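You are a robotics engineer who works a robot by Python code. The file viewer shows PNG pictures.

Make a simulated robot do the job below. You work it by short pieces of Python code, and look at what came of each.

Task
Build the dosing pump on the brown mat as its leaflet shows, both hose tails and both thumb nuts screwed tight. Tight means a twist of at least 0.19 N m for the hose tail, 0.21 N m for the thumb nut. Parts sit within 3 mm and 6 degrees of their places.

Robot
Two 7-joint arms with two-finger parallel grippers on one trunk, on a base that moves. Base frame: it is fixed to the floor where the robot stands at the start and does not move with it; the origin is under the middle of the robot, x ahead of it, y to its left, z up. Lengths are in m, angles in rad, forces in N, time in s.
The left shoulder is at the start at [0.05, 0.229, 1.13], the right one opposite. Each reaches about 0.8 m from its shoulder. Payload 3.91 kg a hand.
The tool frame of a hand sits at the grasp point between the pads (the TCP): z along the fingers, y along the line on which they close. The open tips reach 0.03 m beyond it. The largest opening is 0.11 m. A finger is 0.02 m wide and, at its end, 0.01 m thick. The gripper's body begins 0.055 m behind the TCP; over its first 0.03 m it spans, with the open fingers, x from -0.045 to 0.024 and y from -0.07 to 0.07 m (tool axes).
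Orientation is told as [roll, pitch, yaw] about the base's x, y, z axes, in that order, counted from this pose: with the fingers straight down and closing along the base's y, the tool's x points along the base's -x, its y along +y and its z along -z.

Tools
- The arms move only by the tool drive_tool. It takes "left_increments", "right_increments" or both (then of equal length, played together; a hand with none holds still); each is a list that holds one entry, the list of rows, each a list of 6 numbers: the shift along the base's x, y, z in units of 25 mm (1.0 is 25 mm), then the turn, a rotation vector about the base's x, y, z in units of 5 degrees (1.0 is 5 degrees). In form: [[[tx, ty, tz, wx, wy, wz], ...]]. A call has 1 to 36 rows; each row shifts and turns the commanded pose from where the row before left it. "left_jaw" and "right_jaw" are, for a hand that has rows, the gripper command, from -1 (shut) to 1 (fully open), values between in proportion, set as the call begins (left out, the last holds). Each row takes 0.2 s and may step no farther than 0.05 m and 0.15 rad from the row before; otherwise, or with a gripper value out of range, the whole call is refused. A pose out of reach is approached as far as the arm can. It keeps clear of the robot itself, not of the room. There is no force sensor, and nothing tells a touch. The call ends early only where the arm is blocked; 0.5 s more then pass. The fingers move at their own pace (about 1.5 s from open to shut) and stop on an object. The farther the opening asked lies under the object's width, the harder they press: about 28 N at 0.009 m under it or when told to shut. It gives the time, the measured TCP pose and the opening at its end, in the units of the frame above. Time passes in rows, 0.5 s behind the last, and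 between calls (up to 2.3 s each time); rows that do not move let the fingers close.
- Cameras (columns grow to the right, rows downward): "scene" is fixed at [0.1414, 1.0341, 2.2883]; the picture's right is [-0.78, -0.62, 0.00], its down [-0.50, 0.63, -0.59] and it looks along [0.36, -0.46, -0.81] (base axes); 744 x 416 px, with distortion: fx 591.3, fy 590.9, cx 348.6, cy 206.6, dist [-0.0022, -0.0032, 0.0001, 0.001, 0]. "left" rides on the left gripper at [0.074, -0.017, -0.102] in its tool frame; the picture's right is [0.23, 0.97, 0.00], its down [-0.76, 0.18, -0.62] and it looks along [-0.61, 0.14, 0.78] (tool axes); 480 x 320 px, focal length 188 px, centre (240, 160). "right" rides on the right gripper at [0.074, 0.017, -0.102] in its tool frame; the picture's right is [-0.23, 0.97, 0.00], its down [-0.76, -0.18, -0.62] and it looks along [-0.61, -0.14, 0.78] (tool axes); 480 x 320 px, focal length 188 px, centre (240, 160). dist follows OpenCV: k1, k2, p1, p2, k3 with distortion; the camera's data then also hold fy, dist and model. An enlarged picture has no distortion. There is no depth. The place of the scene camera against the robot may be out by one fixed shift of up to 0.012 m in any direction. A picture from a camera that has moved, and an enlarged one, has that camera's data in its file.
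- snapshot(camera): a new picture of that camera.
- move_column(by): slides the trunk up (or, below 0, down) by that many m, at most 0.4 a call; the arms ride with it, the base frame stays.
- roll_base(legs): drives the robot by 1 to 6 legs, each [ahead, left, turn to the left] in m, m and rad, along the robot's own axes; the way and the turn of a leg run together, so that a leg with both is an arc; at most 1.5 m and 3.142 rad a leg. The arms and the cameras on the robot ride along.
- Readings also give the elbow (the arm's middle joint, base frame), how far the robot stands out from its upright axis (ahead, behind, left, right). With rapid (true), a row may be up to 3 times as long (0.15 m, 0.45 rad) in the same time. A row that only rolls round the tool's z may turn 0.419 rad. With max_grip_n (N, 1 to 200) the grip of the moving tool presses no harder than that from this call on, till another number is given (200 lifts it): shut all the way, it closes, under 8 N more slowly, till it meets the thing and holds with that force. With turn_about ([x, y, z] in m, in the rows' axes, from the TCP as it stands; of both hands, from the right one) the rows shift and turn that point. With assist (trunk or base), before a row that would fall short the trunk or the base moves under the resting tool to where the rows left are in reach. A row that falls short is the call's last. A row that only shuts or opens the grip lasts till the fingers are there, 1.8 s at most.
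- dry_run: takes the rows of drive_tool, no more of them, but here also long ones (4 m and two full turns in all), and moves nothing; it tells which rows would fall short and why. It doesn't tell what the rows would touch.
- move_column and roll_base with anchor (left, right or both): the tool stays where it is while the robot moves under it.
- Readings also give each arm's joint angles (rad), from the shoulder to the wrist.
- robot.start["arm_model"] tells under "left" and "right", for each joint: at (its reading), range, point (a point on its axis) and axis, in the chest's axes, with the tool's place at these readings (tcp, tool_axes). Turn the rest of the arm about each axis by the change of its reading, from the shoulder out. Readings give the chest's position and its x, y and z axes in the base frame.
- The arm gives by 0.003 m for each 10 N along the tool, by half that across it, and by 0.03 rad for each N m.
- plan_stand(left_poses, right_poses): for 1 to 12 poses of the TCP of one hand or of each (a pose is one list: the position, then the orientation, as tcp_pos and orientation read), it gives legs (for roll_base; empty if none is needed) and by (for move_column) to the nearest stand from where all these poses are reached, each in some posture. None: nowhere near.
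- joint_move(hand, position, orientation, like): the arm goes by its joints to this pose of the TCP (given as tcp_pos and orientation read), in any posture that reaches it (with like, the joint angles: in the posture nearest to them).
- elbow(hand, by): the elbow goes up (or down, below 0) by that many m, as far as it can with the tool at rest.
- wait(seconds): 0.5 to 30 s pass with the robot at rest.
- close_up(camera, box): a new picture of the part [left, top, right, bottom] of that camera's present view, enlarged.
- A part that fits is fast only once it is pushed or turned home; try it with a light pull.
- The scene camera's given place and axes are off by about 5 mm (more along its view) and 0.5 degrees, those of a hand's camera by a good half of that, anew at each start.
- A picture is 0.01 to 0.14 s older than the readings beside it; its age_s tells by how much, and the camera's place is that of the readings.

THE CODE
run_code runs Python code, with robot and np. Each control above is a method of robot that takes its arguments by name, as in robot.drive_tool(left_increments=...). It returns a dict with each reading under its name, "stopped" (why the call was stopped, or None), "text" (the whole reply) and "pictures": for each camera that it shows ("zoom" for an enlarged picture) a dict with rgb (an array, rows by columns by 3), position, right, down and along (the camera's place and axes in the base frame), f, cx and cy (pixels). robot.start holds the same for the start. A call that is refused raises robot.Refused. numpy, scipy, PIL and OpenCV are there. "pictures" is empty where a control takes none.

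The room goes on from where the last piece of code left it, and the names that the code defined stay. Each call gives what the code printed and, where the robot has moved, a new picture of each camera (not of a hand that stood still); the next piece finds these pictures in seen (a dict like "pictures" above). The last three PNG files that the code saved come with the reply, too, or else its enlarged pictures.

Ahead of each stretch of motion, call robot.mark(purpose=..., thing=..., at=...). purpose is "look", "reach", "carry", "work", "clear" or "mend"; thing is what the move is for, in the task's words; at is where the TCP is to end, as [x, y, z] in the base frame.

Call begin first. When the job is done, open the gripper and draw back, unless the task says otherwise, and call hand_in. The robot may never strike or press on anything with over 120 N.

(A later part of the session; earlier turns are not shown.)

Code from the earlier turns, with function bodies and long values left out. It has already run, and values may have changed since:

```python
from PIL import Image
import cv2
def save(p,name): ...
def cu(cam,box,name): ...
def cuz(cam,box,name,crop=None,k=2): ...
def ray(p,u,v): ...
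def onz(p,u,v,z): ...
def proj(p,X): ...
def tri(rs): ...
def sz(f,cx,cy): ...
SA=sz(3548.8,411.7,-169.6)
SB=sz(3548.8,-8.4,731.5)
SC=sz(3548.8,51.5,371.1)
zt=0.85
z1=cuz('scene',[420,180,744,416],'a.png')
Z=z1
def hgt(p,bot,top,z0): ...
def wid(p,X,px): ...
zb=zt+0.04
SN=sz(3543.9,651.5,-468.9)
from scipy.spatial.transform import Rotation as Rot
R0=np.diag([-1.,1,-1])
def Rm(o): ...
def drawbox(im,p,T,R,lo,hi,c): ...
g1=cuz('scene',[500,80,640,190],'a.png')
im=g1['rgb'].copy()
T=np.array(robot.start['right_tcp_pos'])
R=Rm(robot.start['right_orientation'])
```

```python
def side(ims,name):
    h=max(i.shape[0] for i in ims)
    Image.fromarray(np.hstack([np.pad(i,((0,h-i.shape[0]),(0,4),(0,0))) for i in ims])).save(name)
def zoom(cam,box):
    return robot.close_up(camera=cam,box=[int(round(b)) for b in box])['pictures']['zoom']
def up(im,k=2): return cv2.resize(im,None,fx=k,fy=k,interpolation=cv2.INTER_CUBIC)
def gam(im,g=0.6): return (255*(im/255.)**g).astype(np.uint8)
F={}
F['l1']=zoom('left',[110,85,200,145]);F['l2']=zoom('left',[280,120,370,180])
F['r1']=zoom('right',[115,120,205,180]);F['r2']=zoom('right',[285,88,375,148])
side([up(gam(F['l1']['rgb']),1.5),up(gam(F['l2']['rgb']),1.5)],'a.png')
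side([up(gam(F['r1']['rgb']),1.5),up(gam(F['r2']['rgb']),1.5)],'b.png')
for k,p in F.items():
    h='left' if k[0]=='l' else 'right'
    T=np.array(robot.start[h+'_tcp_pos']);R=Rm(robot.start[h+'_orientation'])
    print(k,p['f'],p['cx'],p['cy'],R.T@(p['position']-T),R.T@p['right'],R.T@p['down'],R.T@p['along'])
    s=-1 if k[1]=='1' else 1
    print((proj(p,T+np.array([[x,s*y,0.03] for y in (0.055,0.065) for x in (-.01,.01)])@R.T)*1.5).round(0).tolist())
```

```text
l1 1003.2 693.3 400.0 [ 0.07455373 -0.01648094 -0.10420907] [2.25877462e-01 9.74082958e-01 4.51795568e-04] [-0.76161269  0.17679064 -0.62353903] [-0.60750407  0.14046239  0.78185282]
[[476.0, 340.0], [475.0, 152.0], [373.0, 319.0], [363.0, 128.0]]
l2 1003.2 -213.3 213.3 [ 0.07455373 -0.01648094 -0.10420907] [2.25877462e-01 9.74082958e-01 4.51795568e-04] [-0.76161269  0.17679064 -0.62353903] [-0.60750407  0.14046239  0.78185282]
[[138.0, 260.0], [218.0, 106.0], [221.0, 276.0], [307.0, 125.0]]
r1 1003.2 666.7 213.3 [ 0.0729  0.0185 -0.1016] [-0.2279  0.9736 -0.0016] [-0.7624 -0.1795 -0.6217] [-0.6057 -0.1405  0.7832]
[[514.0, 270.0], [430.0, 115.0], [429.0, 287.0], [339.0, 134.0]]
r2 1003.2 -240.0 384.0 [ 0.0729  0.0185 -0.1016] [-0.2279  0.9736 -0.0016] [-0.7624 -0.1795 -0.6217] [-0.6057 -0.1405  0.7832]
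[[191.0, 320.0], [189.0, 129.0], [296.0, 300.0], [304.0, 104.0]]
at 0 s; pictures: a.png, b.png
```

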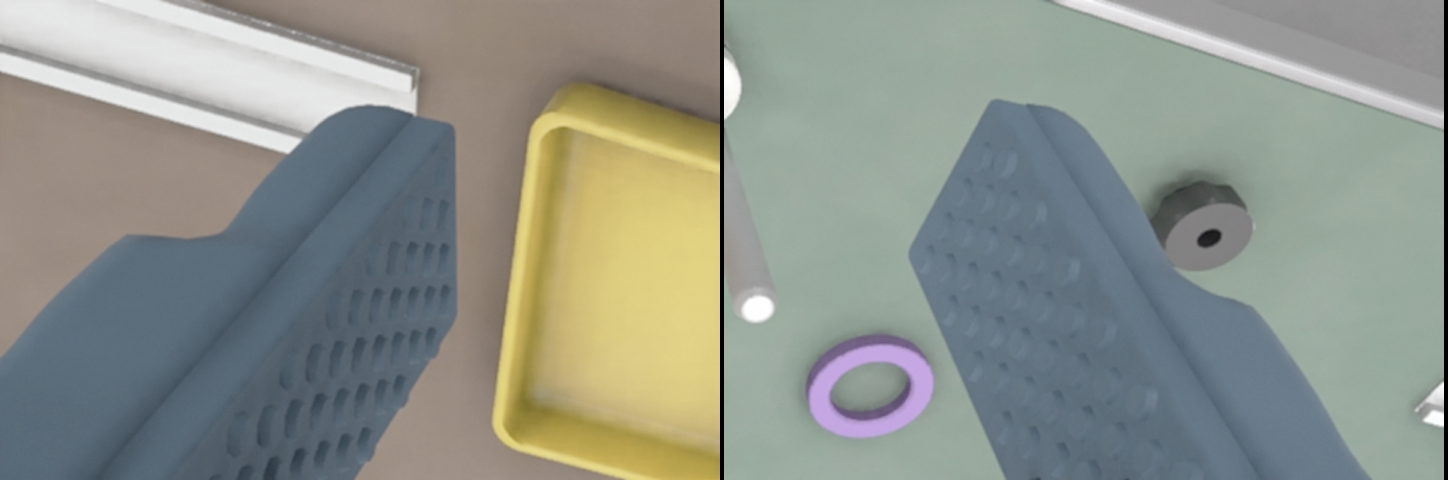

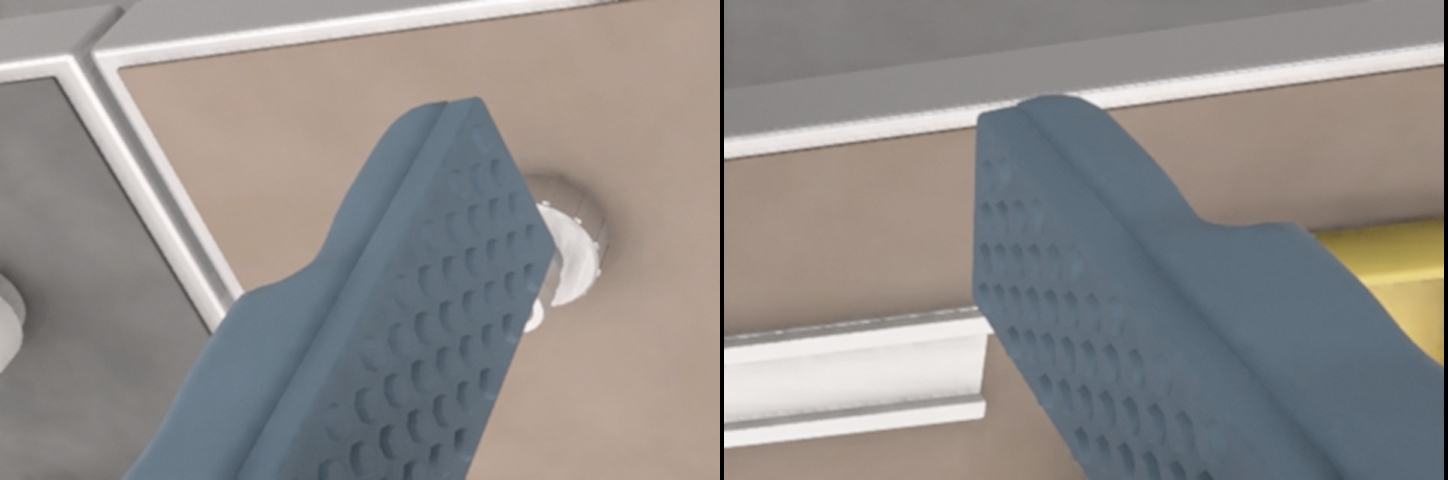

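```python
from scipy.optimize import least_squares
from scipy.ndimage import map_coordinates, gaussian_filter, gaussian_filter1d
D=np.pi/180
AM=robot.start['arm_model']
def fk(h,q,full=False):
    m=AM[h];R=np.eye(3);t=np.zeros(3);pts=[]
    for i in range(7):
        a=np.array(m['axis'][i]);a=a/np.linalg.norm(a);p=np.array(m['point'][i])
        pts.append(R@p+t)
        Ri=Rot.from_rotvec(a*(q[i]-m['at'][i])).as_matrix()
        t=R@(p-Ri@p)+t;R=R@Ri
    Rt=Rot.from_matrix(np.array(m['tool_axes']).T).as_matrix()
    if full: return R@np.array(m['tcp'])+t,R@Rt,np.array(pts)
    return R@np.array(m['tcp'])+t,R@Rt
def fkw(h,r):
    p,R=fk(h,r[h+'_joint angles']);C=np.array(r['chest axes']).T
    return np.array(r['chest position'])+C@p,C@R
def eul(R): return Rot.from_matrix(R@R0).as_euler('xyz')
def rows_of(P):
    out=[]
    for a,b in zip(P[:-1],P[1:]):
        w=Rot.from_matrix(Rm(b[3:])@Rm(a[3:]).T).as_rotvec()
        out.append([*((b[:3]-a[:3])/0.025),*(w/(5*D))])
    return [[float(x) for x in r] for r in out]
def plan(p0,wps,v=0.04,w=0.13,blend=0.6,vend=None,n=None):
    """smooth path through way points; time in rows"""
    W=np.array([p0]+[np.array(x,float) for x in wps])
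    vs=v if np.ndim(v) else [v]*len(wps)
    dt=[max(np.linalg.norm(b[:3]-a[:3])/vv,np.linalg.norm(b[3:]-a[3:])/w,1e-3) for a,b,vv in zip(W[:-1],W[1:],vs)]
    t=np.r_[0,np.cumsum(dt)];pad=2.0*blend
    tt=np.arange(-pad-3,t[-1]+pad+3,0.02)
    Q=np.stack([np.interp(tt,t,W[:,k]) for k in range(6)],1)
    Q=gaussian_filter1d(Q,blend/0.02,axis=0,mode='nearest')
    N=n or int(np.ceil(t[-1]+2*pad))
    ts=np.linspace(-pad,t[-1]+pad,N+1)
    P=np.stack([np.interp(ts,tt,Q[:,k]) for k in range(6)],1);P[0]=W[0];P[-1]=W[-1]
    return P
def rel(pose,base,dz=0):
    c,s=np.cos(base[2]),np.sin(base[2]);d=np.array(pose[:2])-base[:2]
    return np.array([c*d[0]+s*d[1],-s*d[0]+c*d[1],pose[2]-dz,pose[3],pose[4],pose[5]-base[2]])
CMD={h:np.r_[fkw(h,robot.start)[0],0,0,0] for h in('left','right')}
def dry(h,wps,base=None,dz=0):
    W=[CMD[h]]+[rel(x,np.array(base),dz) if base is not None else np.array(x,float) for x in wps]
    P=[W[0]]
    for a,b in zip(W[:-1],W[1:]):
        k=int(np.ceil(max(np.linalg.norm(b[:3]-a[:3])/0.15,np.linalg.norm(b[3:]-a[3:])/0.5,1)))
        P+= [a+(b-a)*(i+1)/k for i in range(k)]
    r=robot.dry_run(**{h+'_increments':[rows_of(np.array(P))]})
    return len(P)-1,r
A_=(0.28,0.22,0);B_=(0.33,0.0,0)
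n,r=dry('left',[[.746,.793,1.0,0,0,38*D],[.746,.793,.90,0,0,38*D]],A_);print(n,r)
print(dry('right',[[.704,-.046,1.1,0,0,-30*D],[.704,-.046,.9,0,0,-30*D],[.704,-.046,1.0,0,0,-30*D],[.79,.066,1.0,0,0,-95*D],[.79,.066,.94,0,0,-95*D]],A_)[1]['text'])
print(dry('right',[[.912,-.08,1.1,0,0,-30*D],[.912,-.08,.955,0,0,-30*D],[.947,-.218,1.0,0,0,9*D],[.947,-.218,.882,0,0,9*D]],B_)[1]['text'])
print(dry('right',[[.6,-.4,1.15,0,0,0]],B_)[1]['text'])
print(dry('left',[[.77,.1,1.15,0,0,85*D],[.771,-.152,1.1,0,0,85*D],[.771,-.152,.94,0,0,85*D]],B_)[1]['text'])
```

```text
4 {'stopped': None, 'text': 'every row is in reach', 'every row is in reach': '', 'pictures': {}}
every row is in reach
every row is in reach
right hand would fall short: row 3 (row 3: joint 1, 6 at its end (1 is at the shoulder); short by 0.045 m and 0.0 rad; another posture of the arm reaches the last pose; with assist the robot looks for a place from which the rows are in reach)
left hand would fall short: row 3, 4, 5, 6, 7 (row 3: joint 2 at its end (1 is at the shoulder); short by 0.038 m and 0.297 rad; another posture of the arm reaches the last pose; with assist the robot looks for a place from which the rows are in reach)
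at 0 s; pictures: scene
```

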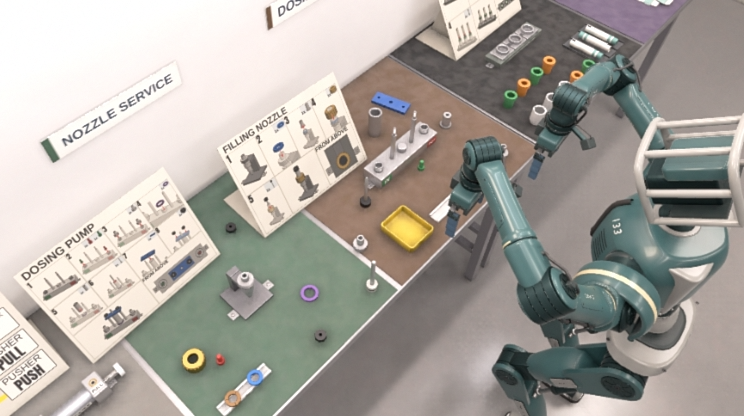

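```python
def ik_all(h,pose,nsw=72):
    """all solutions over elbow swivel; pose in chest frame (z relative to chest)"""
    m=AM[h];lim=np.array(m['range'])
    _,_,P0=fk(h,np.zeros(7),True);S_=P0[1]
    Rt=Rm(pose[3:]);W=pose[:3]-0.19*Rt[:,2]
    sols=[];rng=np.random.default_rng(0)
    def res(q):
        p,R=fk(h,q);return np.r_[(p-pose[:3])*5,Rot.from_matrix(R@Rt.T).as_rotvec()]
    return res
# fast analytic-ish model: zero-pose screws
ZP={}
for h in('left','right'):
    m=AM[h];R=np.eye(3);t=np.zeros(3);ax=[];pt=[]
    for i in range(7):
        a=np.array(m['axis'][i]);a/=np.linalg.norm(a);p=np.array(m['point'][i])
        ax.append(R@a);pt.append(R@p+t)
        Ri=Rot.from_rotvec(a*(0-m['at'][i])).as_matrix();t=R@(p-Ri@p)+t;R=R@Ri
    ZP[h]=(np.array(ax),np.array(pt),*fk(h,np.zeros(7)))
    print(h);print(np.c_[ax,pt].round(4));print(ZP[h][2].round(4),ZP[h][3].round(3))
```

```text
left
[[ 0.000e+00 -1.000e+00  0.000e+00  5.000e-02  1.646e-01  0.000e+00]
 [ 1.000e+00  0.000e+00  0.000e+00  5.000e-02  2.290e-01  0.000e+00]
 [ 0.000e+00  0.000e+00  1.000e+00  5.000e-02  2.290e-01 -9.300e-02]
 [ 0.000e+00 -1.000e+00  0.000e+00  7.000e-02  2.290e-01 -3.099e-01]
 [ 1.000e-04 -0.000e+00  1.000e+00  5.000e-02  2.290e-01 -4.060e-01]
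 [ 0.000e+00 -1.000e+00 -0.000e+00  4.990e-02  2.290e-01 -6.099e-01]
 [-0.000e+00 -1.000e-04  1.000e+00  5.000e-02  2.290e-01 -6.649e-01]]
[ 0.05    0.229  -0.7999] [[-1. -0.  0.]
 [-0.  1.  0.]
 [-0.  0. -1.]]
right
[[ 0.000e+00 -1.000e+00  0.000e+00  5.000e-02 -1.646e-01  0.000e+00]
 [-1.000e+00  0.000e+00 -1.000e-04  5.000e-02 -2.290e-01  0.000e+00]
 [ 0.000e+00 -0.000e+00 -1.000e+00  5.000e-02 -2.290e-01 -9.300e-02]
 [-1.000e-04 -1.000e+00  1.000e-04  7.000e-02 -2.291e-01 -3.100e-01]
 [ 1.000e-04 -0.000e+00 -1.000e+00  5.000e-02 -2.291e-01 -4.061e-01]
 [-2.000e-04 -1.000e+00  0.000e+00  4.990e-02 -2.290e-01 -6.100e-01]
 [ 0.000e+00 -0.000e+00 -1.000e+00  5.000e-02 -2.290e-01 -6.650e-01]]
[ 0.0499 -0.229  -0.8   ] [[-1.  0.  0.]
 [ 0.  1. -0.]
 [-0. -0. -1.]]
at 0 s; pictures: none, as the robot has not moved
```

```python
def rx(a): c,s=np.cos(a),np.sin(a);return np.array([[1,0,0],[0,c,-s],[0,s,c]])
def ry(a): c,s=np.cos(a),np.sin(a);return np.array([[c,0,s],[0,1,0],[-s,0,c]])
def rz(a): c,s=np.cos(a),np.sin(a);return np.array([[c,-s,0],[s,c,0],[0,0,1]])
def fk(h,q,full=False):
    s=1 if h=='left' else -1
    S_=np.array([.05,.229*s,0]);R3=ry(-q[0])@rx(s*q[1])@rz(s*q[2])
    E=S_+R3@[.02,0,-.31];R4=R3@ry(-q[3]);W=E+R4@[-.02,0,-.30]
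    R7=R4@rz(s*q[4])@ry(-q[5])@rz(s*q[6]);T=W+R7@[0,0,-.19]
    return (T,R7@R0,E,W) if full else (T,R7@R0)
for h in AM: print(fk(h,AM[h]['at'])[0].round(4),AM[h]['tcp'],eul(fk(h,AM[h]['at'])[1]).round(4))
LIM=np.array(AM['left']['range'])
def wrap(a): return (a+np.pi)%(2*np.pi)-np.pi
def ik(h,pose,sw=np.arange(0,360,5)):
    """pose in chest frame. swivel 0: elbow lowest, 90: outward, 180: up"""
    s=1 if h=='left' else -1
    S_=np.array([.05,.229*s,0]);Rt=Rm(pose[3:]);W=np.array(pose[:3])-.19*Rt[:,2];d=W-S_;L=np.linalg.norm(d)
    l1=np.hypot(.02,.31);l2=np.hypot(.02,.3)
    c=(L*L-l1*l1-l2*l2)/(2*l1*l2)
    if c>1: return []
    q4=np.arccos(c)+np.arctan2(.02,.31)+np.arctan2(.02,.3)
    e0=np.array([.02,0,-.31]);w0=e0+ry(-q4)@[-.02,0,-.3]
    def frame(a,b):
        a=a/np.linalg.norm(a);b=b-a*(a@b);b/=np.linalg.norm(b);return np.c_[a,b,np.cross(a,b)]
    F0=frame(w0,e0);u=d/L;dn=np.array([0,0,-1.]);dn=dn-u*(u@dn);dn/=np.linalg.norm(dn);out=np.cross(u,dn)*s
    sols=[]
    for a in sw:
        R3=frame(u,dn*np.cos(a*D)+out*np.sin(a*D))@F0.T
        e=Rot.from_matrix(R3).as_euler('YXZ');Rw=(R3@ry(-q4)).T@Rt@R0;g=Rot.from_matrix(Rw).as_euler('ZYZ')
        for b1,ee in enumerate([e,[e[0]+np.pi,np.pi-e[1],e[2]+np.pi]]):
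            for b2,gg in enumerate([g,[g[0]+np.pi,-g[1],g[2]+np.pi]]):
                q=wrap(np.array([-ee[0],s*ee[1],s*ee[2],q4,s*gg[0],-gg[1],s*gg[2]]))
                mg=np.minimum(q-LIM[:,0],LIM[:,1]-q)
                if mg.min()>0: sols.append((a,b1,b2,q,mg.min()))
    return sols
import warnings;warnings.filterwarnings('ignore')
def summ(h,pose,base,dz):
    p=rel(pose,np.array(base),dz+1.13);so=ik(h,p);o=[]
    for b1 in(0,1):
        for b2 in(0,1):
            x=[s for s in so if s[1]==b1 and s[2]==b2]
            if x:
                a=[((s[0]+90)%360)-90 for s in x];b=max(x,key=lambda s:s[4])
                o.append(f"b{b1}{b2} sw {min(a)}..{max(a)} best {b[0]} {b[3].round(1).tolist()}")
    return '\n      '.join(o)
for dz in(0,0.12):
  print('dz',dz)
  for nm,h,pose,b in [('start','left',[.406,.258,1.21,0,0,0],(0,0,0)),('start','right',[.349,-.049,1.16,0,0,0],(0,0,0)),('red','left',[.746,.793,.9,0,0,38*D],A_),('OUT','left',[.771,-.152,.94,0,0,85*D],B_),('OUT hi','left',[.771,-.152,1.1,0,0,85*D],B_),('IN','left',[.79,.066,.96,0,0,85*D],B_),('plunger hi','left',[.78,-.044,1.17,0,0,85*D],B_),('plunger','left',[.57,.39,1.0,0,0,0],B_),('plate','right',[.947,-.218,.882,0,0,9*D],B_),('tailB','right',[.53,-.265,.9,0,0,-40*D],B_),('OUT','right',[.771,-.152,.96,0,0,-95*D],B_)]:
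    print(nm,h,summ(h,pose,b,dz))
```

```text
[0.4054 0.2585 0.0819] [0.4054, 0.2585, 0.0819] [ 0.     -0.0006  0.0013]
[ 0.3493 -0.0485  0.031 ] [0.3493, -0.0485, 0.0311] [ 0.0002 -0.     -0.001 ]
dz 0
start left b00 sw 90..130 best 115 [2.7, 0.7, -2.3, 1.6, 2.3, -1.7, 0.7]
      b01 sw 90..130 best 115 [2.7, 0.7, -2.3, 1.6, -0.8, 1.7, -2.5]
      b10 sw 90..130 best 110 [-0.5, 2.4, 1.0, 1.6, 2.3, -1.8, 0.7]
      b11 sw 90..130 best 110 [-0.5, 2.4, 1.0, 1.6, -0.9, 1.8, -2.4]
start right b00 sw 85..160 best 125 [2.5, 0.4, -1.9, 1.8, 2.4, -1.5, 1.2]
      b01 sw 85..170 best 125 [2.5, 0.4, -1.9, 1.8, -0.8, 1.5, -1.9]
red left b00 sw -90..265 best 245 [1.7, 0.2, 2.0, 1.1, -1.9, -1.3, -0.6]
      b01 sw -90..265 best 265 [1.6, 0.2, 1.7, 1.1, 1.5, 1.5, 2.6]
      b10 sw 120..165 best 155 [-0.9, 2.3, -0.0, 1.1, 2.6, -1.0, 0.2]
      b11 sw 120..165 best 145 [-0.9, 2.2, 0.1, 1.1, -0.7, 1.1, -2.8]
OUT left b00 sw 40..140 best 90 [1.6, -0.2, -1.6, 1.1, 1.6, -1.6, 2.8]
      b01 sw 40..140 best 90 [1.6, -0.2, -1.6, 1.1, -1.6, 1.6, -0.3]
OUT hi left b00 sw 70..150 best 105 [2.0, -0.3, -1.6, 0.9, 1.9, -1.7, 2.7]
      b01 sw 70..150 best 105 [2.0, -0.3, -1.6, 0.9, -1.2, 1.7, -0.4]
IN left b00 sw 60..155 best 125 [2.1, 0.3, -2.1, 1.7, 2.0, -1.2, 2.6]
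      b01 sw 60..155 best 110 [1.9, 0.4, -1.9, 1.7, -1.3, 1.3, -0.5]
plunger hi left b00 sw 85..160 best 130 [2.3, -0.0, -1.9, 1.1, 2.4, -1.6, 2.5]
      b01 sw 85..175 best 130 [2.3, -0.0, -1.9, 1.1, -0.8, 1.6, -0.6]
plunger left b00 sw -70..230 best 75 [-1.0, 1.3, 1.4, 2.4, 1.7, -1.9, 0.6]
      b01 sw -70..230 best 75 [-1.0, 1.3, 1.4, 2.4, -1.4, 1.9, -2.5]
      b10 sw 70..140 best 75 [2.1, 1.9, -1.8, 2.4, 1.7, -1.9, 0.6]
      b11 sw 70..140 best 75 [2.1, 1.9, -1.8, 2.4, -1.4, 1.9, -2.5]
plate right b00 sw -60..240 best 105 [1.6, 0.4, -1.9, 0.9, 1.8, -1.4, 0.3]
      b01 sw -60..240 best 95 [1.5, 0.4, -1.7, 0.9, -1.5, 1.4, -2.8]
tailB right 
OUT right b00 sw 65..140 best 120 [2.1, 0.6, -2.2, 1.9, 1.9, -1.2, 2.7]
      b01 sw 65..140 best 105 [1.9, 0.7, -1.9, 1.9, -1.4, 1.4, -0.4]
      b10 sw 115..120 best 115 [-1.1, 2.5, 1.0, 1.9, 1.9, -1.3, 2.7]
      b11 sw 115..120 best 115 [-1.1, 2.5, 1.0, 1.9, -1.3, 1.3, -0.4]
dz 0.12
start left b00 sw 75..125 best 105 [2.4, 0.9, -2.1, 1.9, 2.0, -1.6, 0.8]
      b01 sw 75..125 best 105 [2.4, 0.9, -2.1, 1.9, -1.1, 1.6, -2.3]
      b10 sw 90..135 best 105 [-0.8, 2.2, 1.1, 1.9, 2.0, -1.6, 0.8]
      b11 sw 90..135 best 105 [-0.8, 2.2, 1.1, 1.9, -1.1, 1.6, -2.3]
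start right b00 sw 75..165 best 110 [2.1, 0.4, -1.7, 2.0, 2.0, -1.4, 1.5]
      b01 sw 75..170 best 110 [2.1, 0.4, -1.7, 2.0, -1.1, 1.4, -1.7]
red left b00 sw -90..265 best 105 [1.2, 1.1, -1.6, 0.9, 1.7, -1.2, 0.5]
      b01 sw -90..265 best 260 [1.4, 0.2, 1.9, 0.9, 1.6, 1.2, 2.6]
OUT left b00 sw 30..125 best 80 [1.3, -0.3, -1.6, 1.0, 1.3, -1.5, 2.7]
      b01 sw 30..125 best 80 [1.3, -0.3, -1.6, 1.0, -1.8, 1.5, -0.4]
OUT hi left b00 sw 50..145 best 95 [1.7, -0.3, -1.6, 1.1, 1.7, -1.6, 2.8]
      b01 sw 50..145 best 95 [1.7, -0.3, -1.6, 1.1, -1.5, 1.6, -0.4]
IN left b00 sw 40..145 best 75 [1.2, 0.4, -1.4, 1.6, 1.2, -1.6, 2.6]
      b01 sw 40..145 best 100 [1.5, 0.4, -1.8, 1.6, -1.6, 1.3, -0.4]
plunger hi left b00 sw 70..165 best 135 [2.2, -0.0, -2.1, 1.4, 2.3, -1.3, 2.6]
      b01 sw 70..170 best 110 [2.0, 0.1, -1.7, 1.4, -1.2, 1.5, -0.4]
plunger left b00 sw 60..250 best 65 [-0.6, 1.0, 0.6, 2.4, 1.2, -1.9, 0.4]
      b01 sw 60..250 best 65 [-0.6, 1.0, 0.6, 2.4, -2.0, 1.9, -2.7]
      b10 sw 60..165 best 75 [2.4, 2.0, -2.4, 2.4, 1.3, -1.7, 0.5]
      b11 sw 60..165 best 75 [2.4, 2.0, -2.4, 2.4, -1.9, 1.7, -2.7]
plate right b00 sw -90..265 best 60 [1.1, 0.2, -1.0, 0.6, 1.0, -1.4, 0.1]
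      b01 sw -90..265 best 320 [1.0, -0.2, 0.7, 0.6, 2.5, 1.5, 2.8]
tailB right 
OUT right b00 sw 45..140 best 70 [1.0, 0.6, -1.2, 1.8, 1.2, -1.7, 2.7]
      b01 sw 45..140 best 100 [1.5, 0.7, -1.9, 1.8, -1.7, 1.3, -0.3]
at 0 s; pictures: none, as the robot has not moved
```

```python
LAST=robot.start;LOG=[]
def note(r):
    global LAST
    if 'left_tcp_pos' in r or 'right_tcp_pos' in r:
        LAST={**LAST,**r};LOG.append({k:v for k,v in r.items() if k!='pictures'})
    return r
robot.mark(purpose='reach',thing='green valve',at=[0.704,-0.046,0.90])
r=note(robot.move_column(by=0.10));print(r['text'])
r=note(robot.roll_base(legs=[[0.28,0.22,0.0]]));print(r['text'])
```

```text
t: 1.8
left_tcp_pos: [0.406, 0.2593, 1.3114]
left_orientation: [-0.001, 0.001, 0.003]
left_finger_gap: 0.1102
left_joint angles: [-0.435, 2.405, 0.866, 1.627, -0.812, 1.724, -2.487]
left_elbow: [0.1635, 0.4276, 1.4429]
right_tcp_pos: [0.3504, -0.0491, 1.26]
right_orientation: [0.0, 0.0, 0.0]
right_finger_gap: 0.1097
right_joint angles: [1.946, 0.387, -1.265, 1.787, -1.11, 1.906, -1.606]
right_elbow: [0.3201, -0.3278, 1.3449]
trunk travel left (down, up): [-0.45, 0.053]
robot x, y, heading: [0.0015, 0.0004, -0.001]
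stands out: [0.453, 0.295, 0.501, 0.39]
chest position: [-0.0012, -0.0002, 1.2295]
chest axes: [[1.0, 0.0, -0.0002], [0.0, 1.0, -0.0001], [0.0002, 0.0001, 1.0]]
t: 4.5
left_tcp_pos: [0.6878, 0.476, 1.3118]
left_orientation: [-0.001, -0.001, 0.003]
left_finger_gap: 0.1102
left_joint angles: [-0.435, 2.405, 0.866, 1.625, -0.81, 1.726, -2.487]
left_elbow: [0.445, 0.6446, 1.4405]
right_tcp_pos: [0.6312, 0.1696, 1.2606]
right_orientation: [0.0, 0.0, 0.001]
right_finger_gap: 0.1097
right_joint angles: [1.948, 0.386, -1.265, 1.785, -1.108, 1.906, -1.606]
right_elbow: [0.6049, -0.1079, 1.3472]
trunk travel left (down, up): [-0.45, 0.053]
robot x, y, heading: [0.281, 0.214, -0.001]
stands out: [0.452, 0.295, 0.5, 0.39]
chest position: [0.2829, 0.2178, 1.2308]
chest axes: [[1.0, 0.0, 0.0006], [0.0, 1.0, 0.0003], [-0.0006, -0.0003, 1.0]]
at 4 s; pictures: scene, right, left
```

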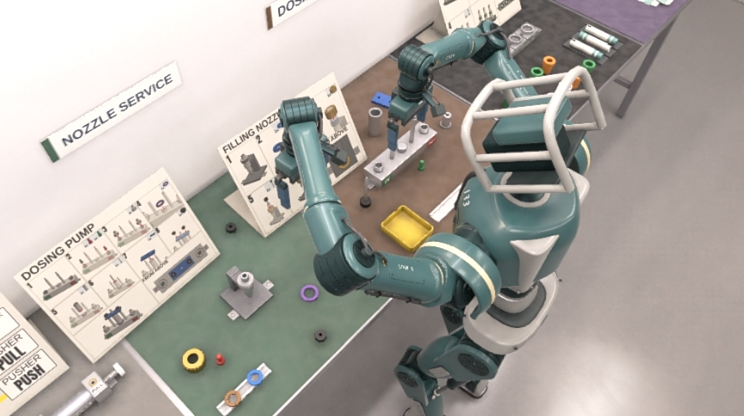

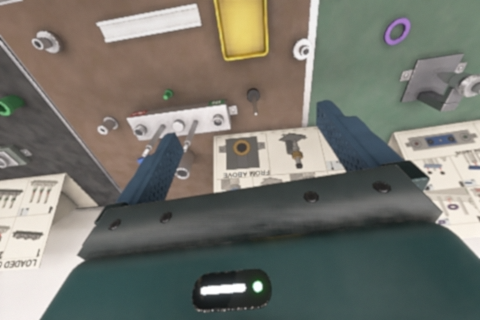

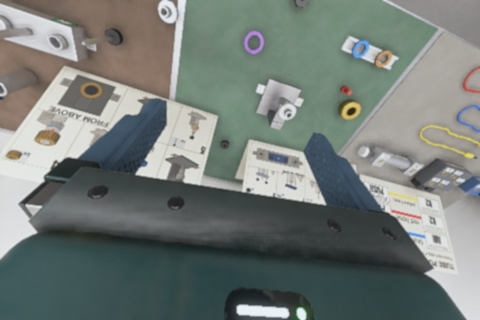

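```python
def camR(p):
    return Rot.from_matrix(np.c_[p['right'],p['down'],p['along']]).as_matrix()
for rr,pics in [(robot.start,robot.start['pictures']),(LAST,seen)]:
    for h in('left','right'):
        T,R=fkw(h,rr);p=pics[h]
        print(h,'tcp-fk',((rr[h+'_tcp_pos']-T)*1e3).round(1),'ori fk',eul(R).round(4),rr[h+'_orientation'],'cam in tool',(R.T@(p['position']-T)*1e3).round(1),Rot.from_matrix(R.T@camR(p)).as_euler('ZYX').round(4))
for i in range(2):
    r=robot.snapshot(camera='right');print(r['text'],r['pictures']['right']['position'],r['pictures']['right']['along'])
def mosaic(cam,box,k=6):
    """stitched enlarged picture of box at about k times"""
    W,H=(744,416) if cam=='scene' else (480,320)
    f0,cx0,cy0=(591.3,348.6,206.6) if cam=='scene' else (188.1,240,160)
    tw,th=W/k,H/k;l,t,r_,b=box
    nx=int(np.ceil((r_-l)/(tw-4)));ny=int(np.ceil((b-t)/(th-4)))
    f=f0*k;cx=(cx0-l)*k;cy=(cy0-t)*k;w=int((r_-l)*k);h=int((b-t)*k)
    acc=np.zeros((h,w,3));ws=np.zeros((h,w,1))+1e-6
    for i in range(nx):
        for j in range(ny):
            x0=np.clip(l-2+i*(tw-4),0,W-tw);y0=np.clip(t-2+j*(th-4),0,H-th)
            p=zoom(cam,[x0,y0,min(W,x0+tw),min(H,y0+th)])
            s=f/p['f'];M=np.array([[s,0,cx-s*p['cx']+(s-1)*0.0],[0,s,cy-s*p['cy']]])
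            wi=np.zeros(p['rgb'].shape[:2],np.float32);wi[2:-2,2:-2]=1
            wi=cv2.warpAffine(wi,M,(w,h))[...,None]
            acc+=cv2.warpAffine(p['rgb'].astype(np.float32),M,(w,h),flags=cv2.INTER_CUBIC)*wi;ws+=wi
    out={k_:p[k_] for k_ in('position','right','down','along')};out.update(rgb=np.clip(acc/ws,0,255).astype(np.uint8),f=f,cx=cx,cy=cy,cam=cam)
    return out
import time;t0=time.time()
MR1=mosaic('right',[20,0,330,200]);ML1=mosaic('left',[0,0,400,200]);print(time.time()-t0)
save(MR1,'a.png');save(ML1,'b.png')
```

```text
left tcp-fk [ 0.4  0.9 -1. ] ori fk [ 0.0001 -0.0006 -0.0011] [-0.001, 0.001, 0.003] cam in tool [  73.9  -15.8 -103.3] [ 1.3389e+00 -1.1000e-03 -6.7140e-01]
right tcp-fk [-1.4 -0.7  0.4] ori fk [ 0.0004 -0.0002  0.0003] [0.0, 0.0, 0.0] cam in tool [  74.2   17.9 -102.1] [ 1.801e+00  1.200e-03 -6.709e-01]
left tcp-fk [-0.5 -0.6 -1.3] ori fk [ 0.0003 -0.0003  0.0021] [-0.001, -0.001, 0.003] cam in tool [  74.7  -16.  -100.5] [ 1.3427e+00 -3.0000e-04 -6.7280e-01]
right tcp-fk [-1.3  0.2 -1.9] ori fk [ 0.0016 -0.0002 -0.0014] [0.0, 0.0, 0.001] cam in tool [  74.3   16.3 -101.9] [ 1.7999e+00 -1.5000e-03 -6.7320e-01]
taken [0.5582 0.1856 1.3644] [ 0.6069 -0.1424 -0.782 ]
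taken [0.5582 0.1856 1.3644] [ 0.6069 -0.1424 -0.782 ]
56.760045528411865
at 4 s; pictures: a.png
```

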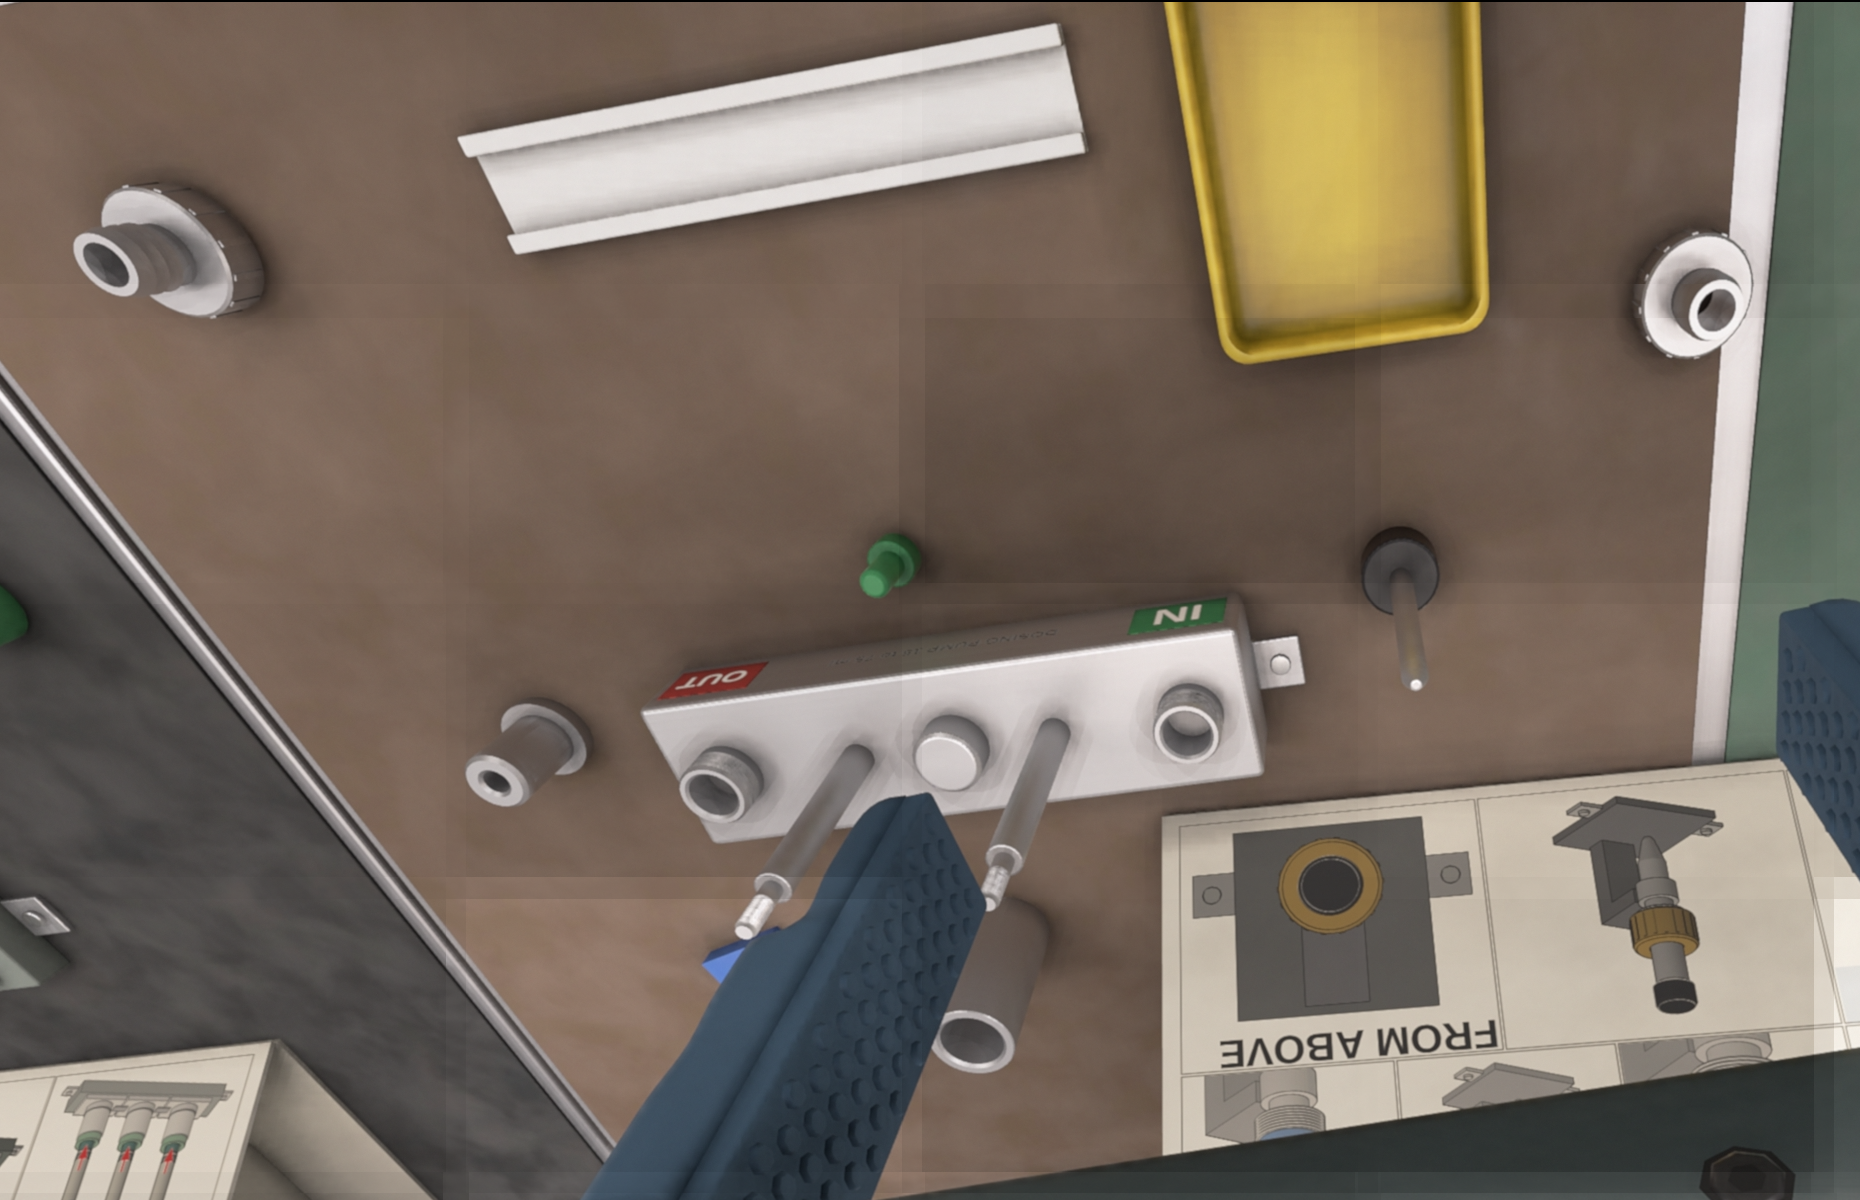

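```python
Image.fromarray(ML1['rgb'][:,:1200]).save('a.png');Image.fromarray(ML1['rgb'][:,1200:]).save('b.png')
```

```text
at 4 s; pictures: a.png, b.png
```

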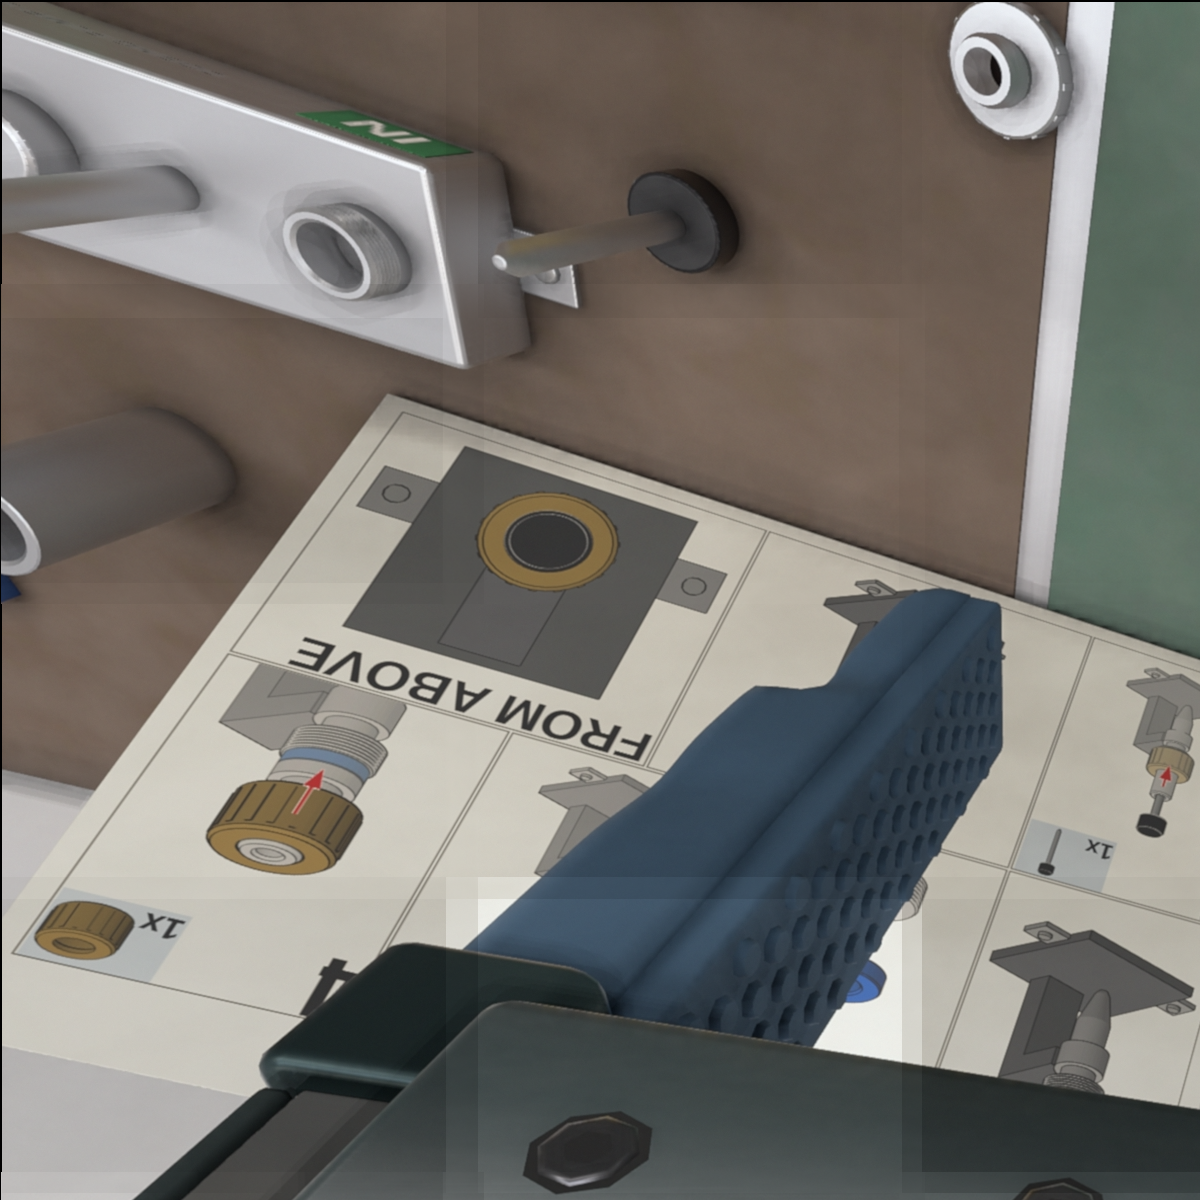

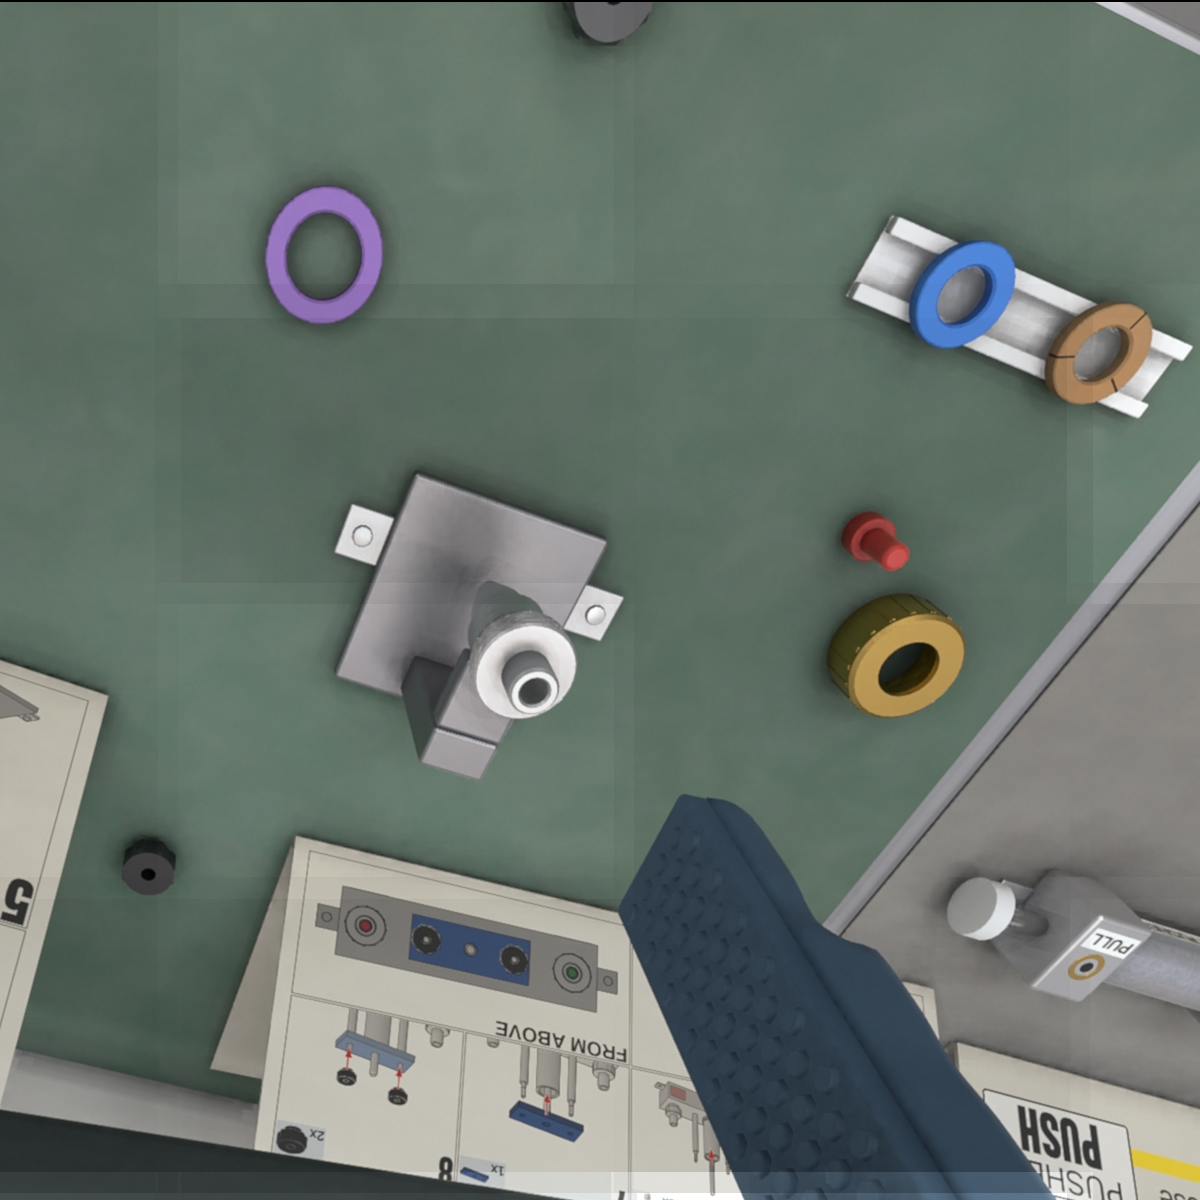

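```python
MS1=mosaic('scene',[330,85,470,265]);MS2=mosaic('scene',[170,190,345,400])
save(MS1,'a.png');save(MS2,'b.png')
RA=dict(LAST)
```

```text
at 4 s; pictures: a.png, b.png
```

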